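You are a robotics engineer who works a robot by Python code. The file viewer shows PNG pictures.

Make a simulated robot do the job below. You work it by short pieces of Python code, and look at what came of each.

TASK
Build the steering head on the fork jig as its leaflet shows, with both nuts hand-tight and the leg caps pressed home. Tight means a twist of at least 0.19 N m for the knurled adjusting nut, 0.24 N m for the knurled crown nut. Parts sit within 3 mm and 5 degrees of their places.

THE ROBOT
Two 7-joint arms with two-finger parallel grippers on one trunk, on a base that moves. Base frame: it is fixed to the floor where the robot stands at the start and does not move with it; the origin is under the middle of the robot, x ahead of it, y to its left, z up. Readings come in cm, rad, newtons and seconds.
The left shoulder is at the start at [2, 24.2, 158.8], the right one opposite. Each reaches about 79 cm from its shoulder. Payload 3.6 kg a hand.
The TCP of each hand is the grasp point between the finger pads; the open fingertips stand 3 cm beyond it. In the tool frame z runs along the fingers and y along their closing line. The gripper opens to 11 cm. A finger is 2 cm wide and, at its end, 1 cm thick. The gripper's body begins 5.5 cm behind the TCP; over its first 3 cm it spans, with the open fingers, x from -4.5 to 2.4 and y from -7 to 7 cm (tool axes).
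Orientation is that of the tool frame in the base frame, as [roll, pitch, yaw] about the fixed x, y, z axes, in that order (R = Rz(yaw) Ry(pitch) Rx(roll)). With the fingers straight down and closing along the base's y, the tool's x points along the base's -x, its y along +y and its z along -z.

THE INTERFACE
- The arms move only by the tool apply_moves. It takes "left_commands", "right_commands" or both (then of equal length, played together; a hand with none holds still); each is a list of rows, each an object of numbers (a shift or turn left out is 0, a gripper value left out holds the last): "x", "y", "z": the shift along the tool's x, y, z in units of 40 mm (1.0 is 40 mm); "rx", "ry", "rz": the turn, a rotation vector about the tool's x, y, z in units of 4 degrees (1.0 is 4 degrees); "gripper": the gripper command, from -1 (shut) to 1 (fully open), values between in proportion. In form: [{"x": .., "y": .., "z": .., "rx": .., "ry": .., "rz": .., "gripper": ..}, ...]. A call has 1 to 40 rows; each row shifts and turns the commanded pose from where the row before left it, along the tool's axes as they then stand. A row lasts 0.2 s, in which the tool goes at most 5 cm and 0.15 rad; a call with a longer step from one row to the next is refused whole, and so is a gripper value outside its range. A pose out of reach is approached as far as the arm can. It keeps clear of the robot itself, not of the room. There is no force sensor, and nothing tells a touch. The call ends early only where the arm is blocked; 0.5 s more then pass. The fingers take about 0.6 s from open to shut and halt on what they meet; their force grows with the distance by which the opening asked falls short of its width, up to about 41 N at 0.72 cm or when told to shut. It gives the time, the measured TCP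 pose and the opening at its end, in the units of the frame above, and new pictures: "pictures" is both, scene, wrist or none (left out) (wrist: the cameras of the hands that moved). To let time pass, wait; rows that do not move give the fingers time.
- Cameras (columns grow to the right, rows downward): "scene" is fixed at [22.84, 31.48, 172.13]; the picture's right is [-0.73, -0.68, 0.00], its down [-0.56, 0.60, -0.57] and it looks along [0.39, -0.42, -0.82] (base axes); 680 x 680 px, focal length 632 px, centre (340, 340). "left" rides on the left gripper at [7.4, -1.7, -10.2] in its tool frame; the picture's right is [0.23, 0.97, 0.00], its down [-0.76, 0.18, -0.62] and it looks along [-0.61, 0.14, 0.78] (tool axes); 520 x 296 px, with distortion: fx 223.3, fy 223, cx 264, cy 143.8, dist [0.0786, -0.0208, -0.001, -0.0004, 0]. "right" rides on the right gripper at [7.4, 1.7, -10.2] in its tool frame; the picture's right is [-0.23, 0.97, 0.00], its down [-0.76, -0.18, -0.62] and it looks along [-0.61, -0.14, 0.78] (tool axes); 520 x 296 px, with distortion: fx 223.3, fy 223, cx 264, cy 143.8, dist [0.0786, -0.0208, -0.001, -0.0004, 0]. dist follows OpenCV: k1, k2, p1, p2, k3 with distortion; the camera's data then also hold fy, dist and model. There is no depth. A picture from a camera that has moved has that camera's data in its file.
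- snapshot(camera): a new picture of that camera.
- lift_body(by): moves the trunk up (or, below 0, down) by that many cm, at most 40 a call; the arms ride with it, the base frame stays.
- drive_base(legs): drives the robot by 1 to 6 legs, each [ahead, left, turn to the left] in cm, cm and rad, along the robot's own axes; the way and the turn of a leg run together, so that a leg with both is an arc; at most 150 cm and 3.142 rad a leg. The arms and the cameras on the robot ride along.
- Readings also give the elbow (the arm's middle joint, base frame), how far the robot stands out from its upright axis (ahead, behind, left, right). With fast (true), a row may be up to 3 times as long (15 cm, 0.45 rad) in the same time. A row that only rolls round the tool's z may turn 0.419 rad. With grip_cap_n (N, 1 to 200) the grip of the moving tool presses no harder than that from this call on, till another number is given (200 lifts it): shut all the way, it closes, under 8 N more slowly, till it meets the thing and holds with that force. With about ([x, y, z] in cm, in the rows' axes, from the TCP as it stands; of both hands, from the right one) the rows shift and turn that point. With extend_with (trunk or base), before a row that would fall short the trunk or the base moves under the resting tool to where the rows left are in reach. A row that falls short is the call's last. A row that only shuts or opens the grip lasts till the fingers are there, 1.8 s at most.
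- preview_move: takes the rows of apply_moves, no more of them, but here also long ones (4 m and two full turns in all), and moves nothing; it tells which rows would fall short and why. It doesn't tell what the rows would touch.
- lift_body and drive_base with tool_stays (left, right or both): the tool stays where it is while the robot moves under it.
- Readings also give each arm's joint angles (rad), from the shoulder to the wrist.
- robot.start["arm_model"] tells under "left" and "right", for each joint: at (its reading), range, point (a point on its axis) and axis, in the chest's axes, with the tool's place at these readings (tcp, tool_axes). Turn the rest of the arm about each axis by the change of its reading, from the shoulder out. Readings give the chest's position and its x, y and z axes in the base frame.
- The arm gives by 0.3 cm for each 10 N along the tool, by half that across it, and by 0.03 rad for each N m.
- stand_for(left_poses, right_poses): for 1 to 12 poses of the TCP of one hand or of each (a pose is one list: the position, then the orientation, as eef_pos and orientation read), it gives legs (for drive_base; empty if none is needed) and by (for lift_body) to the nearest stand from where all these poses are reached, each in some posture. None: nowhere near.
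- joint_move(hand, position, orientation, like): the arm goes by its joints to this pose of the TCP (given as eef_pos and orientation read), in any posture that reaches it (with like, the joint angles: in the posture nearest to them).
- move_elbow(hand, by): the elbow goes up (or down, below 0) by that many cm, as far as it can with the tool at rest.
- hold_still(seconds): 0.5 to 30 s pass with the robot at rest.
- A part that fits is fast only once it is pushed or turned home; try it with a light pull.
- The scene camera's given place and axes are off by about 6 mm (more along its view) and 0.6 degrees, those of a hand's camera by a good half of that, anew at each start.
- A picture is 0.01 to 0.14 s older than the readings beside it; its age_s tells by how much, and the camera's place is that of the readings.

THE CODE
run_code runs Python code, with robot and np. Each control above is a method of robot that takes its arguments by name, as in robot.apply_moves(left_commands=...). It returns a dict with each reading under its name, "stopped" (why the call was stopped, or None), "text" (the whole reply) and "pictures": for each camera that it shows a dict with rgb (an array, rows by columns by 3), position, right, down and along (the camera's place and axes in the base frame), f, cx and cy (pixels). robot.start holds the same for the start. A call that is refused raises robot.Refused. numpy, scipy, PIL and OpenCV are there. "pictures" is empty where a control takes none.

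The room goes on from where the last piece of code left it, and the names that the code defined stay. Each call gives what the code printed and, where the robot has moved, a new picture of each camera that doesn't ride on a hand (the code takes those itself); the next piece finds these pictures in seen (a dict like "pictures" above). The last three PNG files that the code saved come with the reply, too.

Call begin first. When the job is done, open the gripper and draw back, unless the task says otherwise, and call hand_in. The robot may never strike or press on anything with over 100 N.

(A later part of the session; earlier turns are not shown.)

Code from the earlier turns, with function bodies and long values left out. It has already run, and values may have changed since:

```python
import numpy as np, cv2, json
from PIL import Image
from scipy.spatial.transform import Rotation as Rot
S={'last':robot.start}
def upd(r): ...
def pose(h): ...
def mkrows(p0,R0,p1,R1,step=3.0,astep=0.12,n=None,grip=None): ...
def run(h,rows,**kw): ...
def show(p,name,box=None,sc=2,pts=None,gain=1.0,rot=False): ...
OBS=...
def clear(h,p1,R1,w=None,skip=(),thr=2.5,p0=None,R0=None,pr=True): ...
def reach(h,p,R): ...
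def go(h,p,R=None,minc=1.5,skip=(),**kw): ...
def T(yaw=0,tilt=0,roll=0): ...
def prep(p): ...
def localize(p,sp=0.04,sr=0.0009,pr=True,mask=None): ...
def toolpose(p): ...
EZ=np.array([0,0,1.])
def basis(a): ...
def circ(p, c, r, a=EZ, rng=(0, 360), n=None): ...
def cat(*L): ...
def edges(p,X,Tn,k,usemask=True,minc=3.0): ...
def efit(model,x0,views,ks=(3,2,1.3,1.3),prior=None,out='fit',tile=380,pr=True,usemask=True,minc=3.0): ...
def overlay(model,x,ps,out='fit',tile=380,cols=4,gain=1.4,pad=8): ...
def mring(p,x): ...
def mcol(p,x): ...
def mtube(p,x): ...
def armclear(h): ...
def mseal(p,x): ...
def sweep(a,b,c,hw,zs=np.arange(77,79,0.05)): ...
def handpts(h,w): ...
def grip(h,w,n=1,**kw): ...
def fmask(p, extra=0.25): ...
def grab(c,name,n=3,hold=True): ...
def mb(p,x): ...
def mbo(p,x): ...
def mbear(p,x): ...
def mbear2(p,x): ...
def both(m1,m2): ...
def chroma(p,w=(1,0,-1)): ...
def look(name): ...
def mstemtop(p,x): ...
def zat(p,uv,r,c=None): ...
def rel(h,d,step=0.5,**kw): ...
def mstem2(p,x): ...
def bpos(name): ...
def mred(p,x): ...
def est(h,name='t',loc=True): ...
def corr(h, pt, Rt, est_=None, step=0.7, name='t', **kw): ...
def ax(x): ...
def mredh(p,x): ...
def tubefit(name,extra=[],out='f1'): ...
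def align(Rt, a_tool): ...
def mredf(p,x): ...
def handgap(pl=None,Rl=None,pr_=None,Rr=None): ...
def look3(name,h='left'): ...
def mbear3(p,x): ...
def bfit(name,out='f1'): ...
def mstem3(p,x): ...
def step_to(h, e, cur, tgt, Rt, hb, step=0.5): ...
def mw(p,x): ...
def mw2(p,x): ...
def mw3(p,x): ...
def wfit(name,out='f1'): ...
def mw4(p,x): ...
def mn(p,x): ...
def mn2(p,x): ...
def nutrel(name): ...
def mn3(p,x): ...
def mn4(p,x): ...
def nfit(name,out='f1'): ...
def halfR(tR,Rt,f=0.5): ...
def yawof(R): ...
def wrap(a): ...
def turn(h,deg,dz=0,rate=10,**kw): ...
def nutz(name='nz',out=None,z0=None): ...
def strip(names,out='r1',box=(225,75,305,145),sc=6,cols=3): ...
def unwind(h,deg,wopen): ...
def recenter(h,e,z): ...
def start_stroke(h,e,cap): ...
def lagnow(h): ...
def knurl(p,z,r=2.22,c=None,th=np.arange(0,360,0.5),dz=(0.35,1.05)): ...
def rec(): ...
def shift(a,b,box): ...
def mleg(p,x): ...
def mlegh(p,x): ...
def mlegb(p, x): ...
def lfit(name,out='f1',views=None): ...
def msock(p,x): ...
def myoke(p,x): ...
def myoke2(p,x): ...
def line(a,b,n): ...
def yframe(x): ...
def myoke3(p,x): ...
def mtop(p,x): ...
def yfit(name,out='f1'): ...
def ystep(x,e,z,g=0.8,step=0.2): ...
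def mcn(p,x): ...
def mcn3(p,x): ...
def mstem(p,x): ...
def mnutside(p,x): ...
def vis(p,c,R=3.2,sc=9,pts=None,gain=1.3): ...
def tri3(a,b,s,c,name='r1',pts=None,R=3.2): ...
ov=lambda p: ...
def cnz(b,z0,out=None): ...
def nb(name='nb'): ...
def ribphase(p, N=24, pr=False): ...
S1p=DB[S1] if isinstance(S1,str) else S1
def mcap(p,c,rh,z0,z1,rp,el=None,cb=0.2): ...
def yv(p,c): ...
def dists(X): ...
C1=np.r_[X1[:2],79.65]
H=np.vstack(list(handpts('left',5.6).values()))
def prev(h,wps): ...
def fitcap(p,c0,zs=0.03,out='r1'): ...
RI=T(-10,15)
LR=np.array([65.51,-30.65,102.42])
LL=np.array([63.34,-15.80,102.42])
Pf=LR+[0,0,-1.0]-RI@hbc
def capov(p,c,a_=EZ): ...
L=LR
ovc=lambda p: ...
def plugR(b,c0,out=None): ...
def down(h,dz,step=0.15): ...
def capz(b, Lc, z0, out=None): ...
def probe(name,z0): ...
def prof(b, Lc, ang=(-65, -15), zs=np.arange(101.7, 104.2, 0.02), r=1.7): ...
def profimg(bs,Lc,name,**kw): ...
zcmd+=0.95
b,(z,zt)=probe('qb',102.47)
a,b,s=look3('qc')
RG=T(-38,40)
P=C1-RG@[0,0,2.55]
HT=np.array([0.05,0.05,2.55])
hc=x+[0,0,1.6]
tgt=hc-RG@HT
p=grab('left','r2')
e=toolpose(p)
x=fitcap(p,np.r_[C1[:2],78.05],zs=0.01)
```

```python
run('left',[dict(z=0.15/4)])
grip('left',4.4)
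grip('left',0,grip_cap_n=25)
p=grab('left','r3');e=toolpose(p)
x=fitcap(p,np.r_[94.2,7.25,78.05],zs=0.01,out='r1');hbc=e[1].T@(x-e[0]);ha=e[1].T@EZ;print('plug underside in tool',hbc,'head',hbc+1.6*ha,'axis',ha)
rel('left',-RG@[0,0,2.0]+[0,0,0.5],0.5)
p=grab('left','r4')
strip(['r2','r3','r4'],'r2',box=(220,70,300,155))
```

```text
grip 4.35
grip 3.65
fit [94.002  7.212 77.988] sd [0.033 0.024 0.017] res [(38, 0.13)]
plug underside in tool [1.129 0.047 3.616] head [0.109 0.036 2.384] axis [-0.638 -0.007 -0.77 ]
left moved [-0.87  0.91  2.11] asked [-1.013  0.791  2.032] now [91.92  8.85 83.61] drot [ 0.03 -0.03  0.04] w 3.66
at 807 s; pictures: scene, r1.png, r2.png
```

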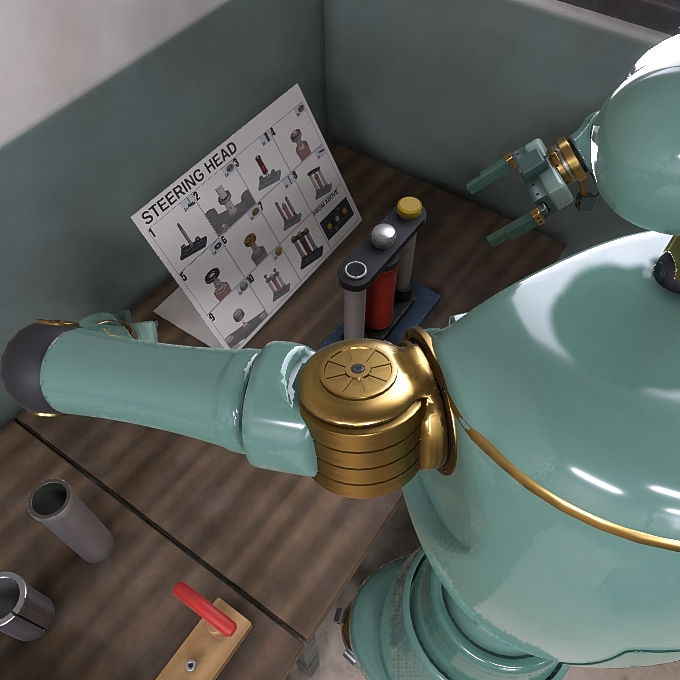

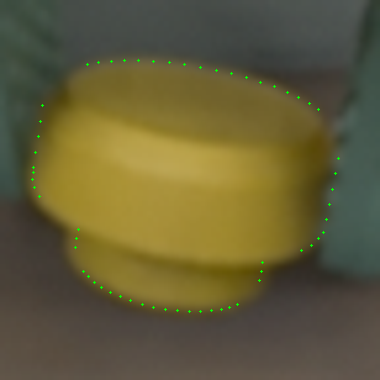

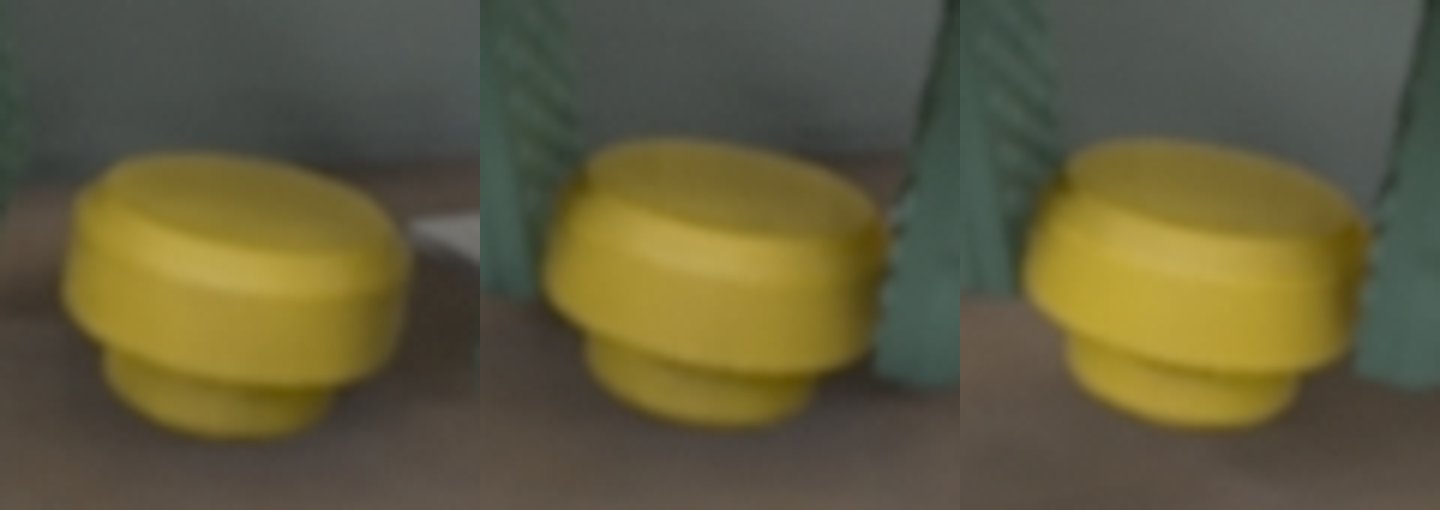

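```python
go('left',[86,13.5,90],RG,step=2);armclear('left')
go('left',[76,12,104],RG,step=3);armclear('left')
RI2=T(-25,40)
go('left',[66,-4,113],RI2,step=3);armclear('left')
L=LL.copy()
Pf=L+[0,0,-1.0]-RI2@hbc
print(prev('left',[(Pf+[0,0,8],RI2),(Pf-[0,0,2],RI2)]))
for PVn,RVn in [([53.8,-25.7,103],T(52,53)),([54,-27.5,103],T(52,53)),([53,-28,103],T(52,53)),([54,-30,103],T(57,53)),([56,-34.7,103],T(60,53))]:
    print(PVn,handgap(Pf,RI2,np.array(PVn),RVn),handgap(Pf+[0,0,5],RI2,np.array(PVn),RVn),clear('right',PVn,RVn),reach('right',PVn,RVn))
```

```text
left at [85.98 13.58 90.09] err [-0.02  0.08  0.09] rot err [ 0.02 -0.23  0.11] w 3.66
arm left {'ntube': 7.7}
left at [ 75.86  12.01 103.79] err [-0.14  0.01 -0.21] rot err [ 0.09 -0.28  0.19] w 3.66
arm left {}
left hand would fall short: row 2, 3, 4, 5 (row 2: joint 4 at its end (1 is at the shoulder); short by 0.6 cm and 0.0 rad; the last pose is in reach with the trunk moved by 15.0 cm; with extend_with the robot looks for a place from which the rows are in reach)
Traceback (most recent call last):
  File "code152", line 5, in <module>
    go('left',[66,-4,113],RI2,step=3);armclear('left')
    ~~^^^^^^^^^^^^^^^^^^^^^^^^^^^^^^^
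  File "code14", line 52, in go
    if not reach(h,p,R): raise Exception('reach')
                         ^^^^^^^^^^^^^^^^^^^^^^^^
Exception: reach
at 810 s; pictures: scene
```

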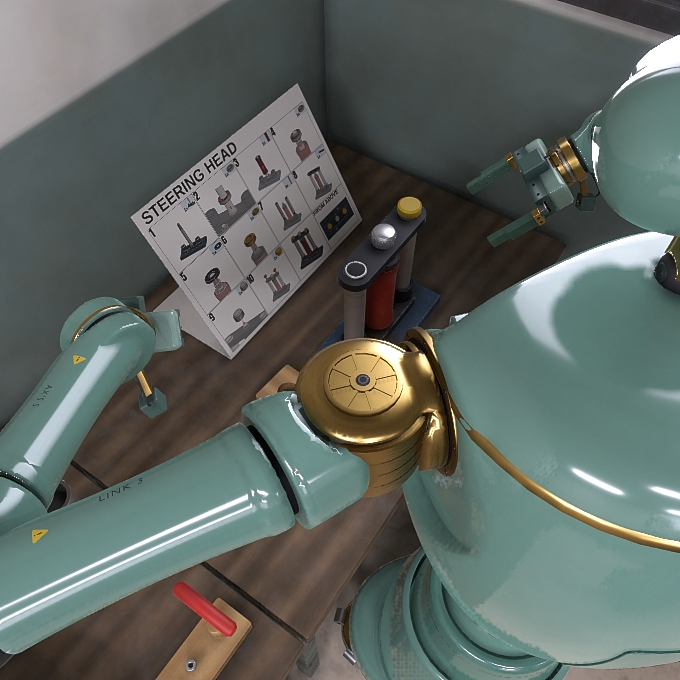

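```python
RP=T(-22,40);SP=np.array([80,9.5,78.05])
go('left',SP+[0,0,8]-RP@hbc,RP,step=2.5);armclear('left')
go('left',SP+[0,0,1.2]-RP@hbc,RP,step=1.5,minc=0.8);armclear('left')
p=grab('left','r5');localize(p);e=toolpose(p);c=e[0]+e[1]@hbc;print('plug',c,np.degrees((e[1]@ha)[:2]),pose('left')[0]-e[0])
strip(['r4','r5'],'r2',box=(220,70,300,155),cols=2)
show(p,'r1',None,2.5,None,1.2,True)
```

```text
left at [78.5  10.18 89.65] err [-0.129  0.177  0.104] rot err [-0.11 -0.07 -0.5 ] w 3.66
arm left {}
NEAR {('fing', 'table'): 1.7}
left at [78.82  9.84 82.77] err [ 0.191 -0.163  0.024] rot err [0.34 0.3  0.59] w 3.66
arm left {}
loc 5 rms 0.12 [-0.034 -0.025  0.029] [-0.028 -0.009 -0.034]
plug [80.154  9.337 79.324] [-0.143 -0.488] [-0.019  0.028 -0.01 ]
at 814 s; pictures: scene, r2.png, r1.png
```

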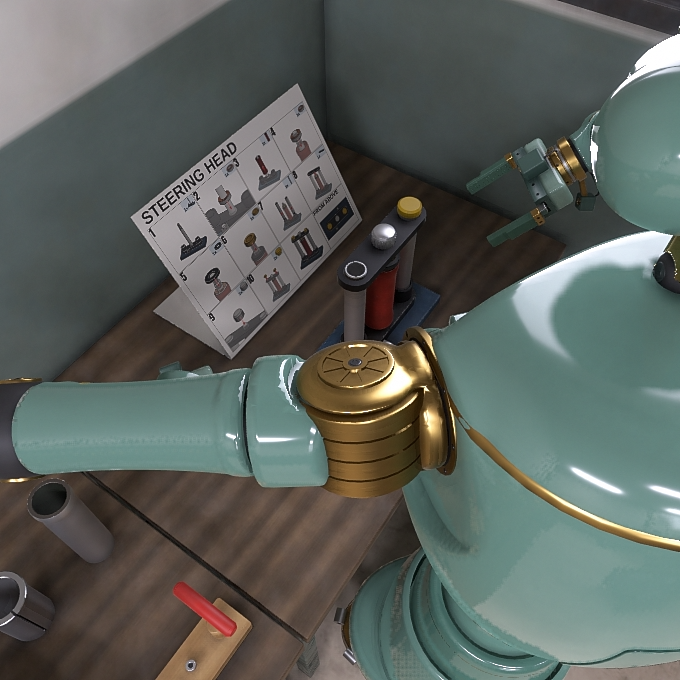

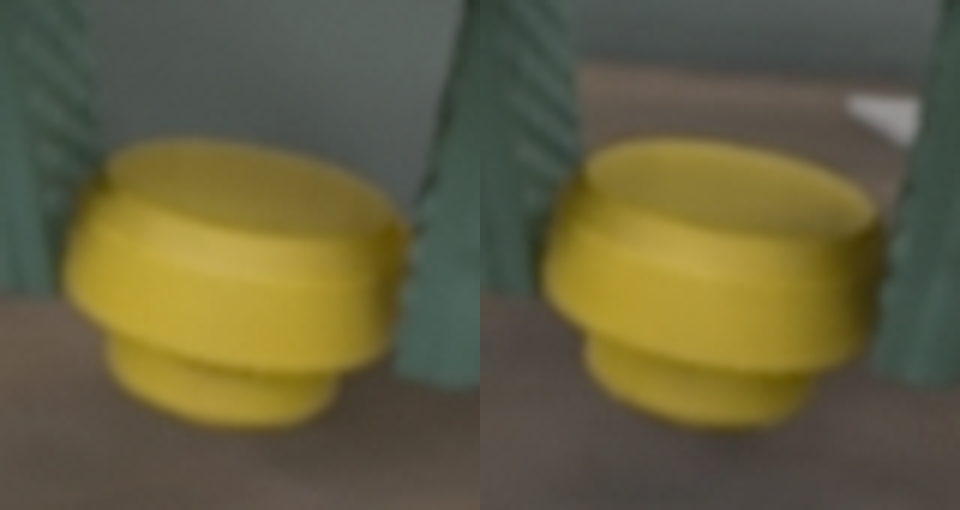

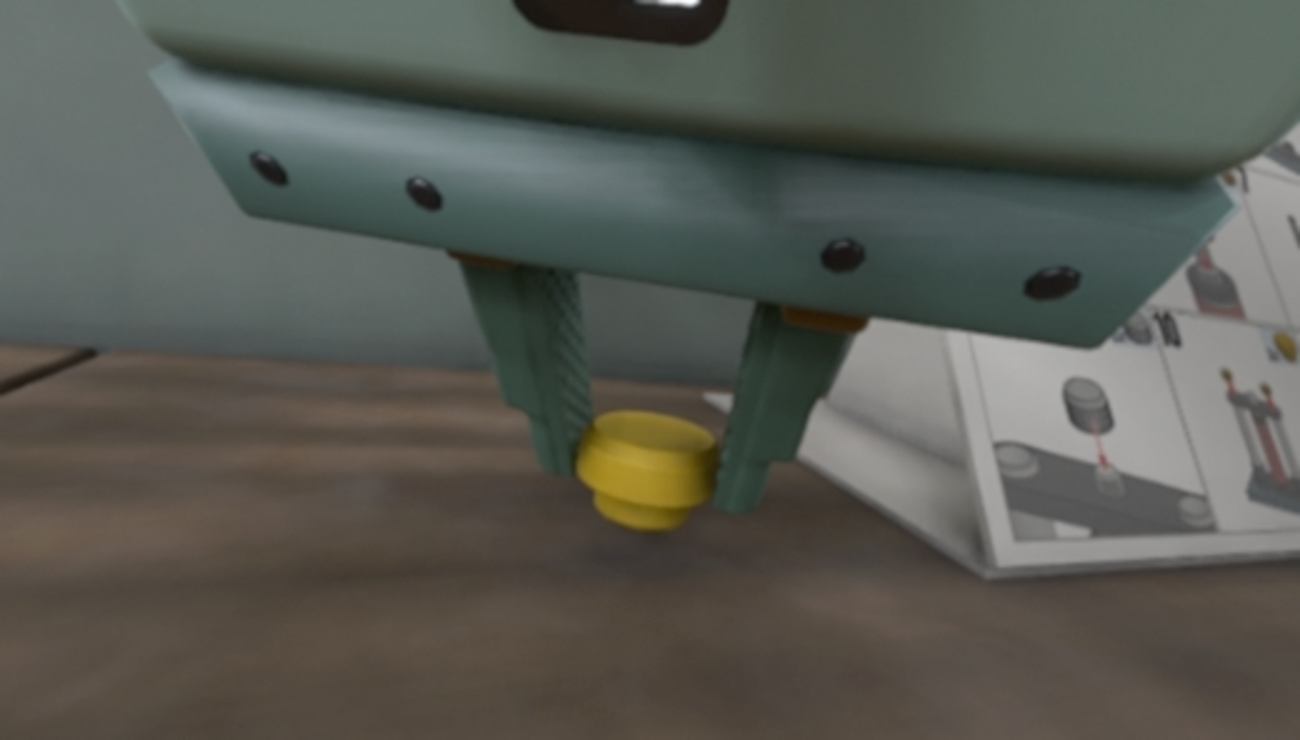

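```python
down('left',1.4,0.2)
p=grab('left','r6');localize(p);e=toolpose(p);c=e[0]+e[1]@hbc;print('plug',c)
if c[2]<78.15:
    grip('left',4.3);grip('left',5.8)
    rel('left',[0,0,3],0.8)
    RG=T(-25,0)
    go('left',np.r_[c[:2],85.5],RG,step=1.5,minc=1.0);armclear('left')
    p=grab('left','r7');localize(p);e=toolpose(p)
    x=fitcap(p,np.r_[c[:2],78.05],zs=0.005);print('head centre in tool',e[1].T@(x+[0,0,1.6]-e[0]),e[0])
show(p,'r2',None,2.5,None,1.2,True)
```

```text
loc: too few 2
plug [80.159  9.45  78.112]
grip 4.44
grip 5.74
left moved [ 0.07 -0.11  3.01] asked [0 0 3] now [78.74  9.79 84.39] drot [0.15 0.   0.23] w 5.74
left at [80.09  9.54 85.54] err [-0.069  0.09   0.04 ] rot err [-0.21  0.16 -0.19] w 5.74
arm left {}
loc: too few 0
fit [80.229  9.425 78.05 ] sd [0.007 0.006 0.005] res [(50, 0.17)]
head centre in tool [-0.158 -0.094  5.932] [80.141  9.592 85.582]
at 820 s; pictures: scene, r1.png, r2.png
```

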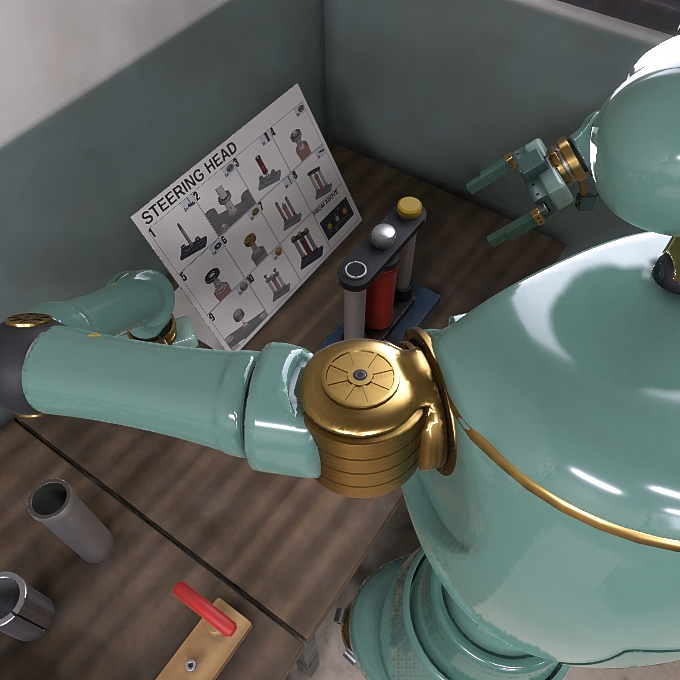

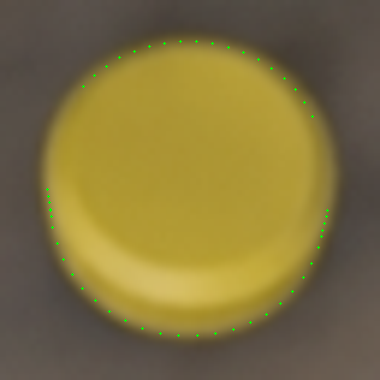

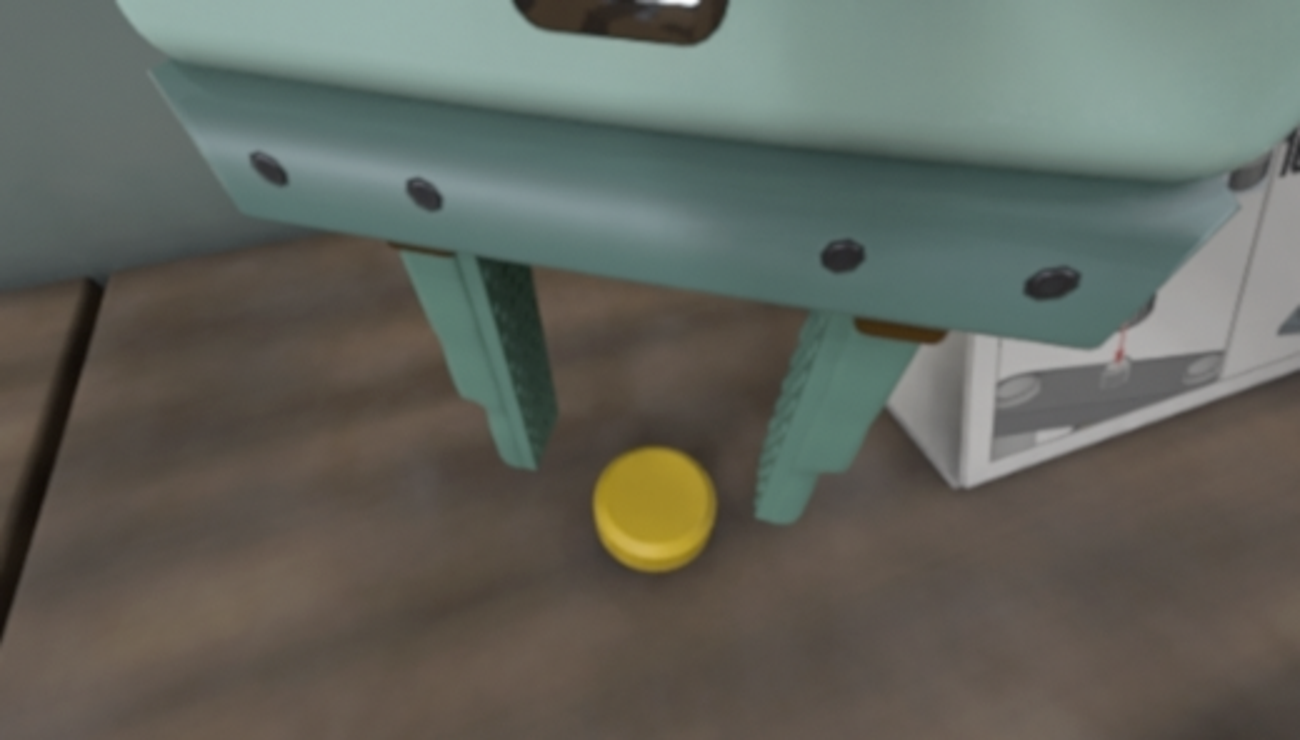

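```python
tgt=x+[0,0,1.6]-RG@[0,0.05,2.42]
print(clear('left',tgt,RG))
run('left',mkrows(e[0],e[1],tgt,RG,0.6))
p=grab('left','r8');e=toolpose(p)
x=fitcap(p,x,zs=0.005,out=None);print('head centre in tool',e[1].T@(x+[0,0,1.6]-e[0]),e[0])
grip('left',4.4);grip('left',0,grip_cap_n=25)
p=grab('left','r9');e=toolpose(p)
x=fitcap(p,x,zs=0.005);hbc=e[1].T@(x-e[0]);ha=e[1].T@EZ;print('plug underside in tool',hbc,'axis',ha)
rel('left',[0,0,3],0.7)
p=grab('left','ra')
strip(['r8','r9','ra'],'r2',box=(220,70,300,155))
```

```text
NEAR {('fing', 'table'): 0.97}
0.9695257406975628
fit [80.182  9.405 77.894] sd [0.015 0.008 0.027] res [(50, 0.21)]
head centre in tool [0.09  0.044 2.508] [80.252  9.334 82.002]
grip 4.38
grip 3.67
fit [80.163  9.405 77.894] sd [0.006 0.008 0.005] res [(33, 0.08)]
plug underside in tool [0.075 0.064 4.09 ] axis [ 0.002 -0.004 -1.   ]
left moved [0.14 0.11 2.96] asked [0 0 3] now [80.38  9.39 84.9 ] drot [0.05 0.1  0.  ] w 3.66
at 826 s; pictures: scene, r1.png, r2.png
```

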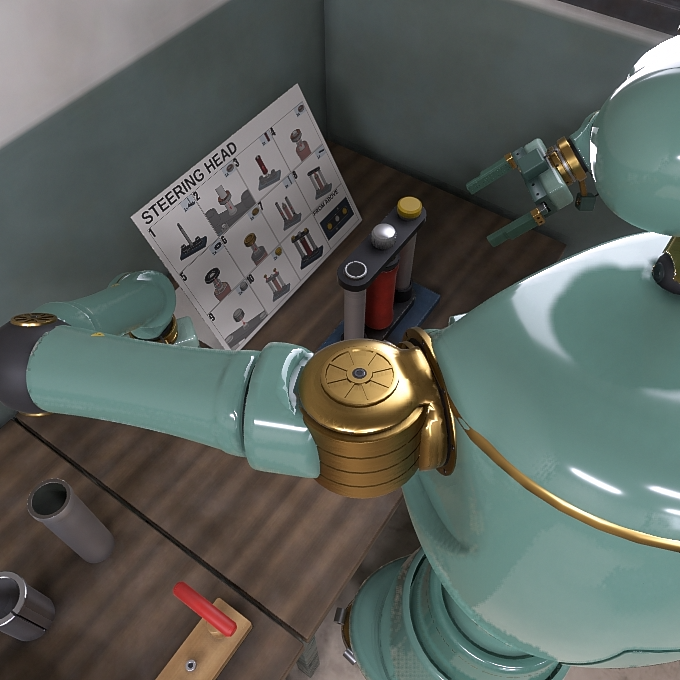

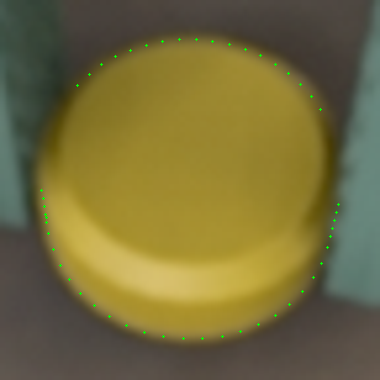

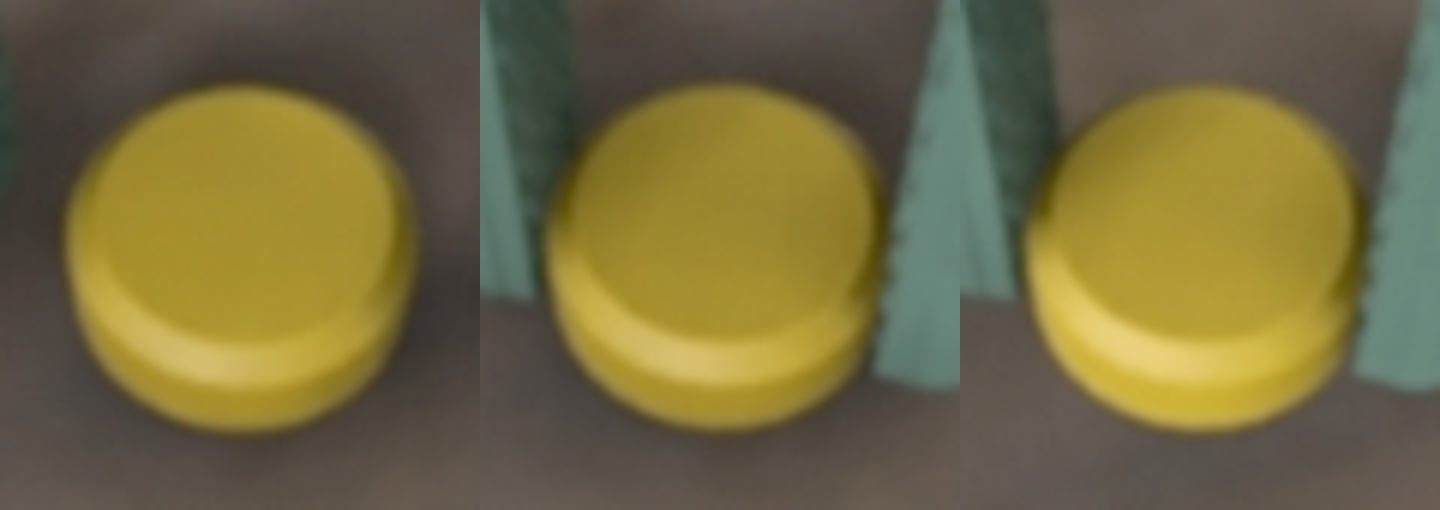

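```python
hbc=np.array([0.12,0.05,4.0]);L=LL.copy()
RI=T(-12,0)
go('left',[77,10,96],RG,step=3)
go('left',[72,4,112],RG,step=3);armclear('left')
Pf=L+[0,0,-1.0]-RI@hbc
print(prev('left',[(Pf+[0,0,8],RI),(Pf-[0,0,2],RI)]))
for PVn,RVn in [([53.8,-25.7,103],T(52,53)),([54,-27.5,103],T(52,53)),([53,-26,103],T(48,53)),([54,-30,103],T(57,53))]:
    print(PVn,handgap(Pf,RI,np.array(PVn),RVn),handgap(Pf+[0,0,5],RI,np.array(PVn),RVn),clear('right',PVn,RVn),reach('right',PVn,RVn))
```

```text
left at [76.74  9.77 96.06] err [-0.26 -0.23  0.06] rot err [ 0.09 -0.17  0.27] w 3.66
left at [ 72.09   3.99 112.11] err [ 0.09 -0.01  0.11] rot err [ 0.37 -0.11 -0.24] w 3.66
arm left {}
every row is in reach
NEAR {('fing', 'yokeR'): 1.54, ('fing', 'yokeC'): 1.48, ('fing', 'capR'): 2.24}
[53.8, -25.7, 103] 8.09 10.03 1.479686201850976 True
NEAR {('fing', 'yokeR'): 1.6, ('fing', 'capR'): 2.31}
[54, -27.5, 103] 9.38 11.09 1.6035191571639191 True
NEAR {('fing', 'yokeR'): 2.33}
[53, -26, 103] 9.0 10.78 2.3300524389901383 True
NEAR {('fing', 'yokeR'): 1.79, ('fing', 'capR'): 2.5}
[54, -30, 103] 11.33 12.79 1.7946264625453403 True
at 829 s; pictures: scene
```

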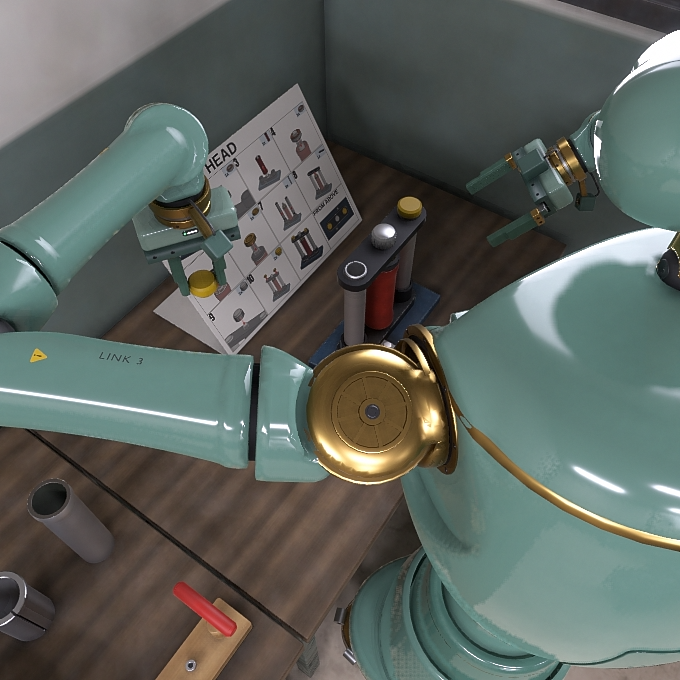

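```python
RV3=T(42,53);PV3=np.array([52,-24.5,103])
go('right',[52,-38,103],T(47,53),step=2)
go('right',PV3,RV3,step=2.5);armclear('right')
go('left',L+[0,0,6]-RI@hbc,RI,step=3);armclear('left')
go('left',L+[0,0,2.5]-RI@hbc,RI,step=1.2,minc=1.0);print(handgap())
a,b,s=look3('s0');e=toolpose(a);c=e[0]+e[1]@hbc;print('plug est',c,c[:2]-L[:2],'axis',np.degrees((e[1]@ha)[:2]))
xl=efit(lambda p,x:circ(p,np.r_[x,102.45],1.62,rng=(-125,125),n=40),L[:2],[a],out=None,ks=(2,1.3))
plugR(b,c)
tri3(a,b,s,L+[0,0,2],'r1',ovc,R=4)
tri3(a,b,s,L+[0,0,2],'r2',R=4)
```

```text
right at [ 52.06 -37.94 103.02] err [0.06 0.06 0.02] rot err [ 0.02 -0.14  0.13] w 10.99
right at [ 51.99 -24.45 103.17] err [-0.01  0.05  0.17] rot err [-0.04  0.12 -0.35] w 10.99
arm right {}
left at [ 63.3  -15.79 112.27] err [-0.147  0.084 -0.15 ] rot err [0.   0.18 0.16] w 3.66
arm left {}
left at [ 63.49 -16.1  109.01] err [ 0.043 -0.226  0.09 ] rot err [0.   0.18 0.16] w 3.66
9.71
plug est [ 63.388 -15.966 105.064] [ 0.048 -0.166] axis [ 0.015 -0.145]
fit [ 63.251 -15.762] sd [0.008 0.013] res [(36, 0.49)]
plug: right of estimate 0.056, right of leg 0.219, z 105.11 r 1.29
at 836 s; pictures: scene, r1.png, r2.png
```

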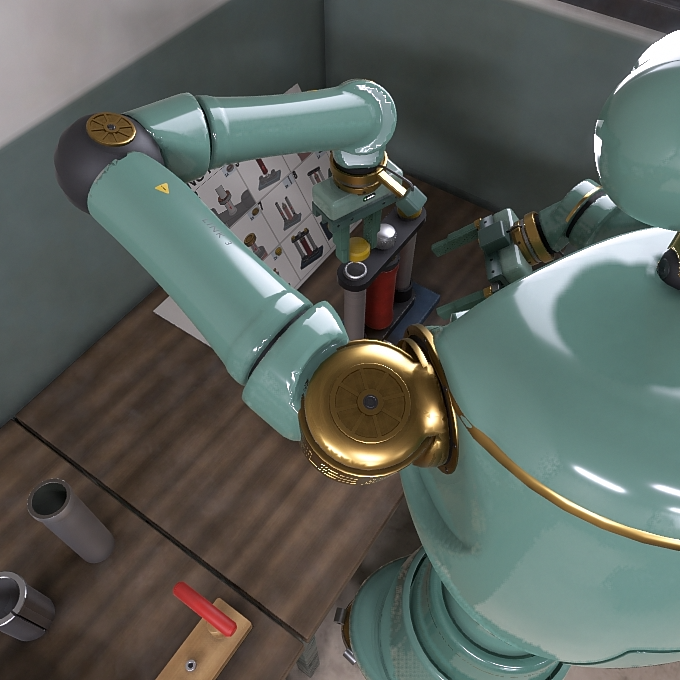

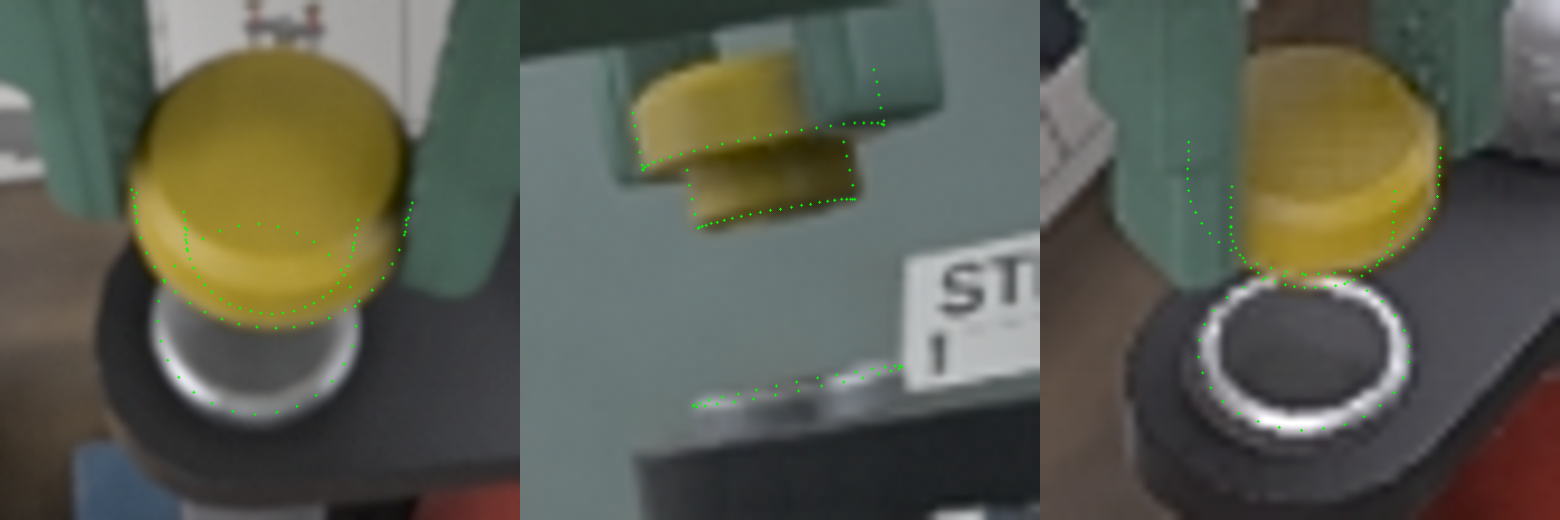

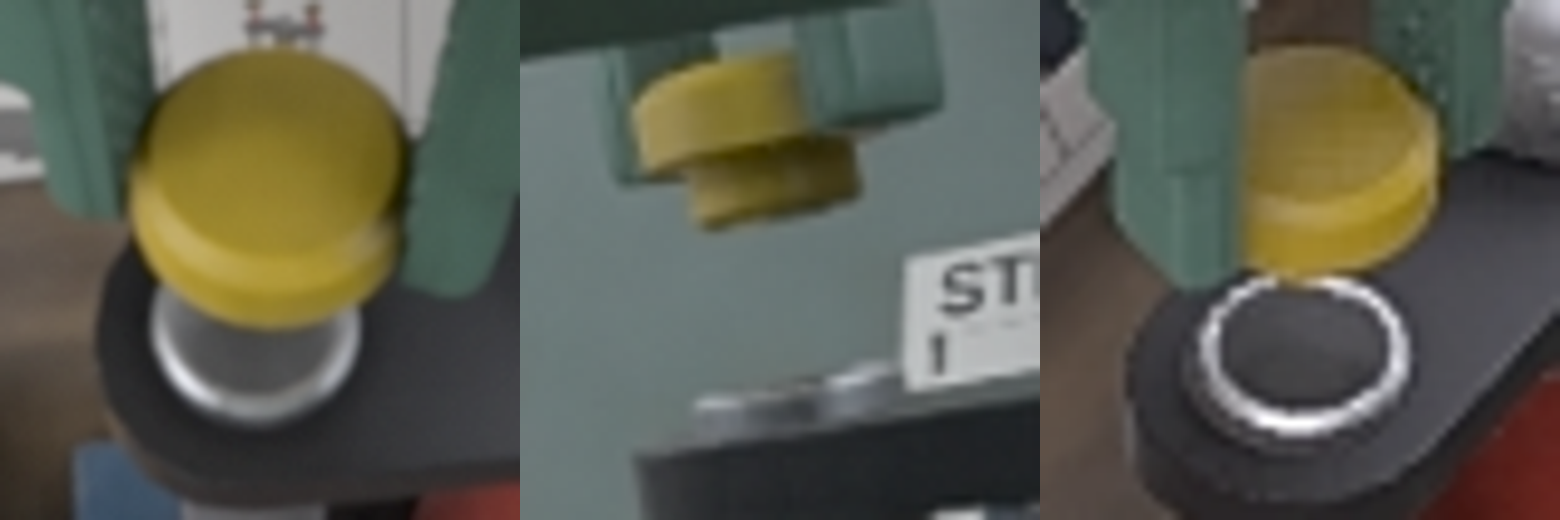

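```python
L=np.array([63.32,-15.79,102.42]);hbc=np.array([0.06,0.04,4.02])
c=e[0]+e[1]@hbc
tg=c+np.r_[(L[:2]-c[:2])*0.85,0];tg[2]=L[2]+0.5
step_to('left',e,c,tg,halfR(e[1],RI,0.5),hbc,0.5)
a,b,s=look3('s1');e=toolpose(a);c=e[0]+e[1]@hbc;print('plug est',c,c[:2]-L[:2],'axis',np.degrees((e[1]@ha)[:2]))
plugR(b,c)
tri3(a,b,s,L+[0,0,1],'r1',ovc,R=3.2)
tri3(a,b,s,L+[0,0,1],'r2',R=3.2)
```

```text
plug est [ 63.452 -15.681 102.974] [0.132 0.109] axis [-0.009 -0.188]
plug: right of estimate -0.034, right of leg -0.044, z 103.08 r 1.28
at 838 s; pictures: scene, r1.png, r2.png
```

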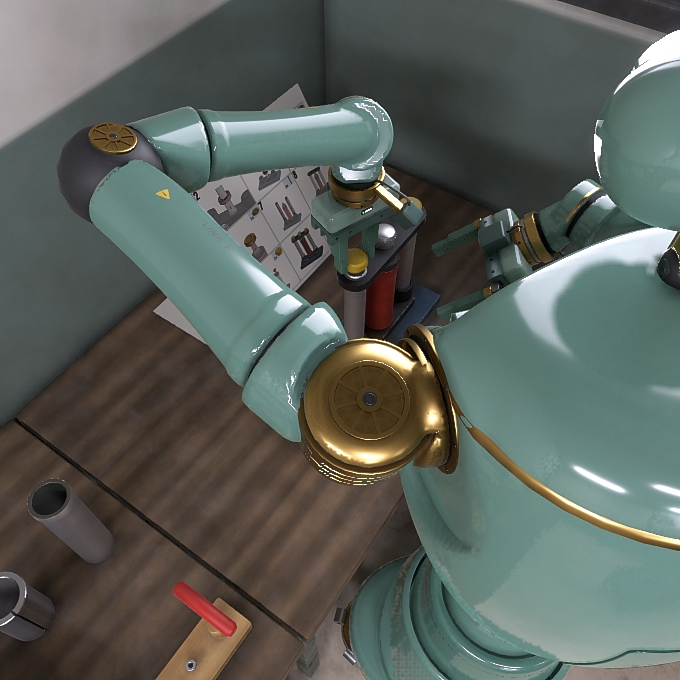

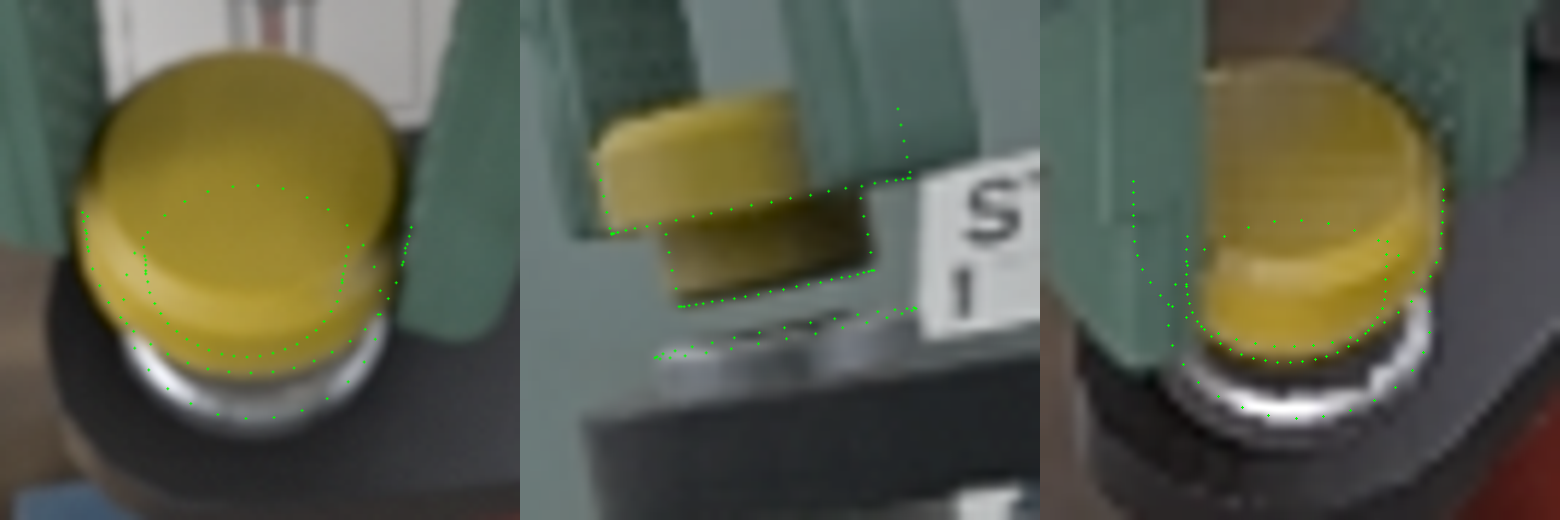

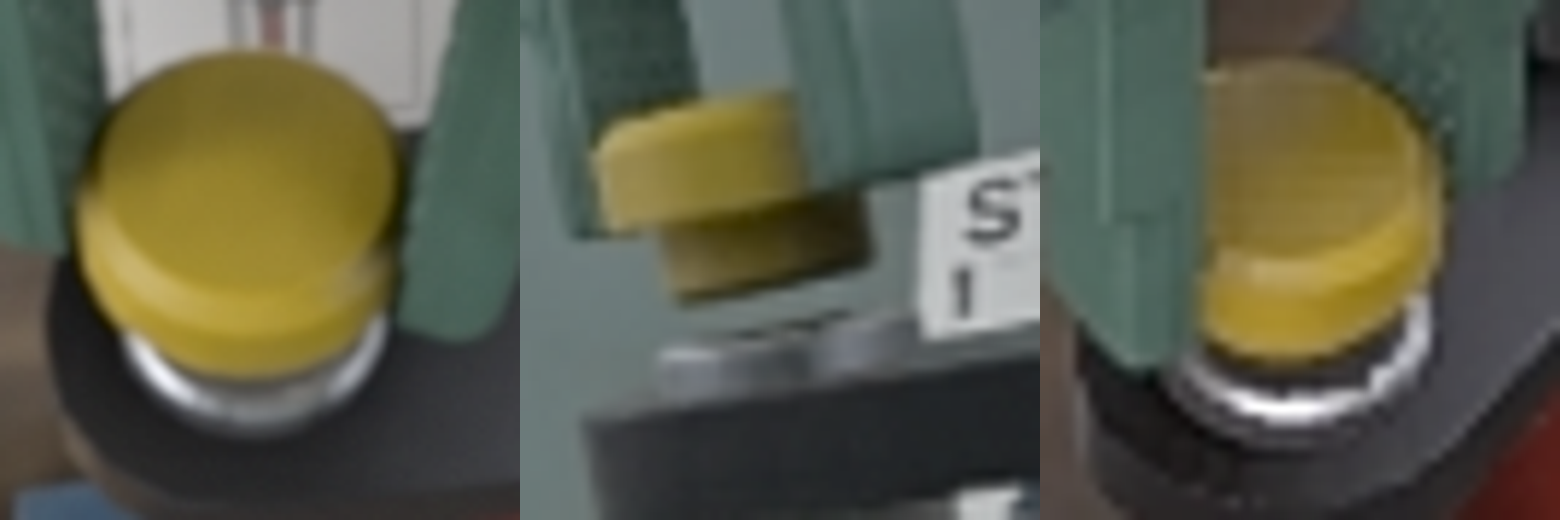

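```python
run('left',mkrows(e[0],e[1],e[0]+[-0.06,-0.085,-0.4],e[1],0.2))
a,b,s=look3('s2');e=toolpose(a);c=e[0]+e[1]@hbc;print('plug est',c,c[:2]-L[:2],'axis',np.degrees((e[1]@ha)[:2]))
plugR(b,c)
tri3(a,b,s,L+[0,0,1],'r1',ovc,R=3.2)
tri3(a,b,s,L+[0,0,1],'r2',R=3.2)
```

```text
plug est [ 63.301 -15.83  102.612] [-0.019 -0.04 ] axis [-0.013 -0.162]
plug: right of estimate -0.031, right of leg -0.011, z 102.70 r 1.29
at 839 s; pictures: scene, r1.png, r2.png
```

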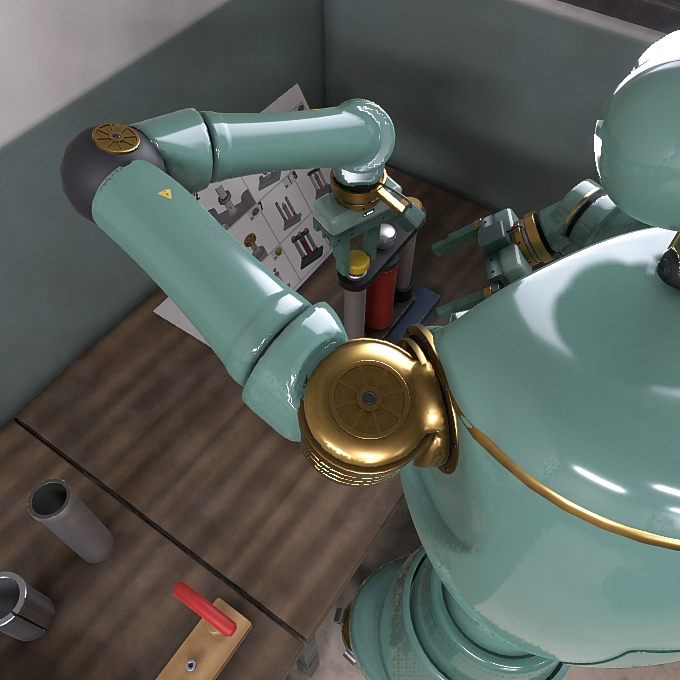

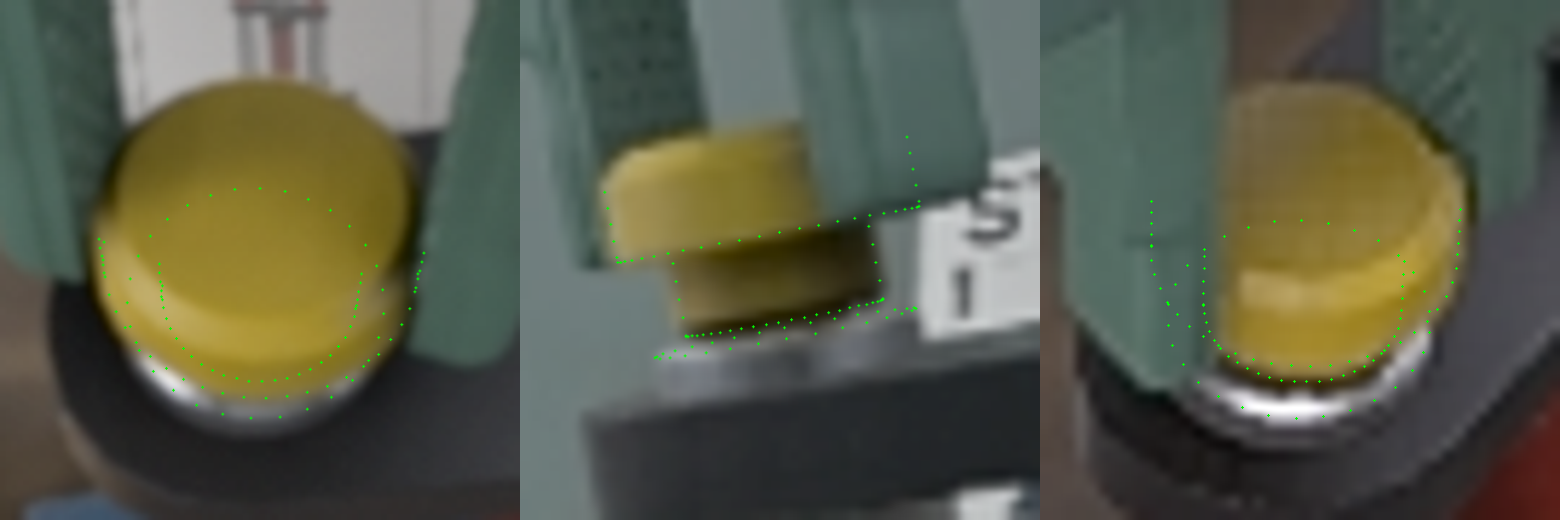

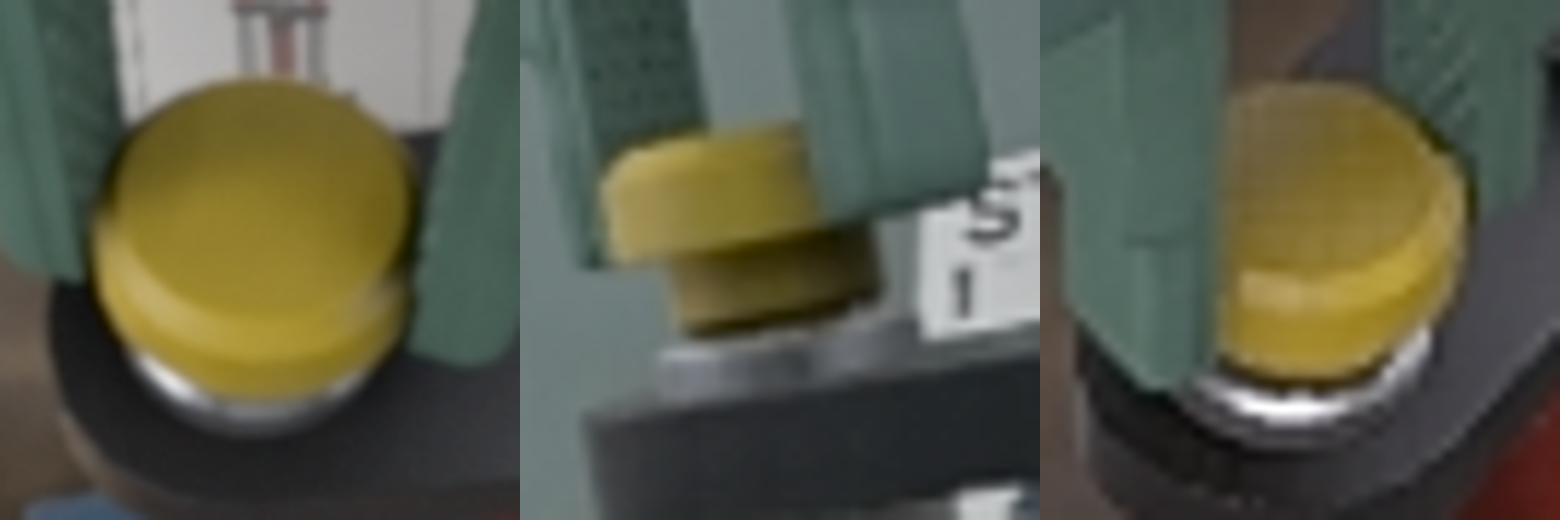

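```python
grip('left',0,grip_cap_n=36)
b,(z,zt)=probe('s3',103.62);print(z,zt);zcmd=z;log3=[]
for dz in [0.3,0.3,0.15,0.1,0.1]:
    down('left',dz);zcmd-=dz
    b,(z,zt)=probe('s4%d'%len(log3),max(102.48,z-dz));print('cmd %.2f head %.3f top %.3f lag %.2f'%(zcmd,z,zt,z-zcmd));log3.append(b)
    if z-zcmd>0.4: break
else:
  for dz in [-0.1,-0.1,-0.1]:
    down('left',dz);zcmd-=dz
    b,(z,zt)=probe('s4%d'%len(log3),max(102.48,z-dz*0.6));print('cmd %.2f head %.3f top %.3f lag %.2f'%(zcmd,z,zt,z-zcmd));log3.append(b)
profimg(log3,L,'r1')
Image.fromarray(np.hstack([vis(p,L+[0,0,.5],2.6) for p in (log3[2],log3[4],log3[-1])])).save('r2.png')
```

```text
grip 3.66
103.547 104.884
cmd 103.25 head 103.218 top 104.546 lag -0.03
cmd 102.95 head 102.945 top 104.266 lag -0.00
cmd 102.80 head 102.871 top 104.181 lag 0.07
cmd 102.70 head 102.679 top 104.022 lag -0.02
cmd 102.60 head 102.601 top 103.957 lag 0.00
cmd 102.70 head 102.691 top 104.019 lag -0.01
cmd 102.80 head 102.779 top 104.089 lag -0.02
cmd 102.90 head 102.889 top 104.197 lag -0.01
at 849 s; pictures: scene, r1.png, r2.png
```

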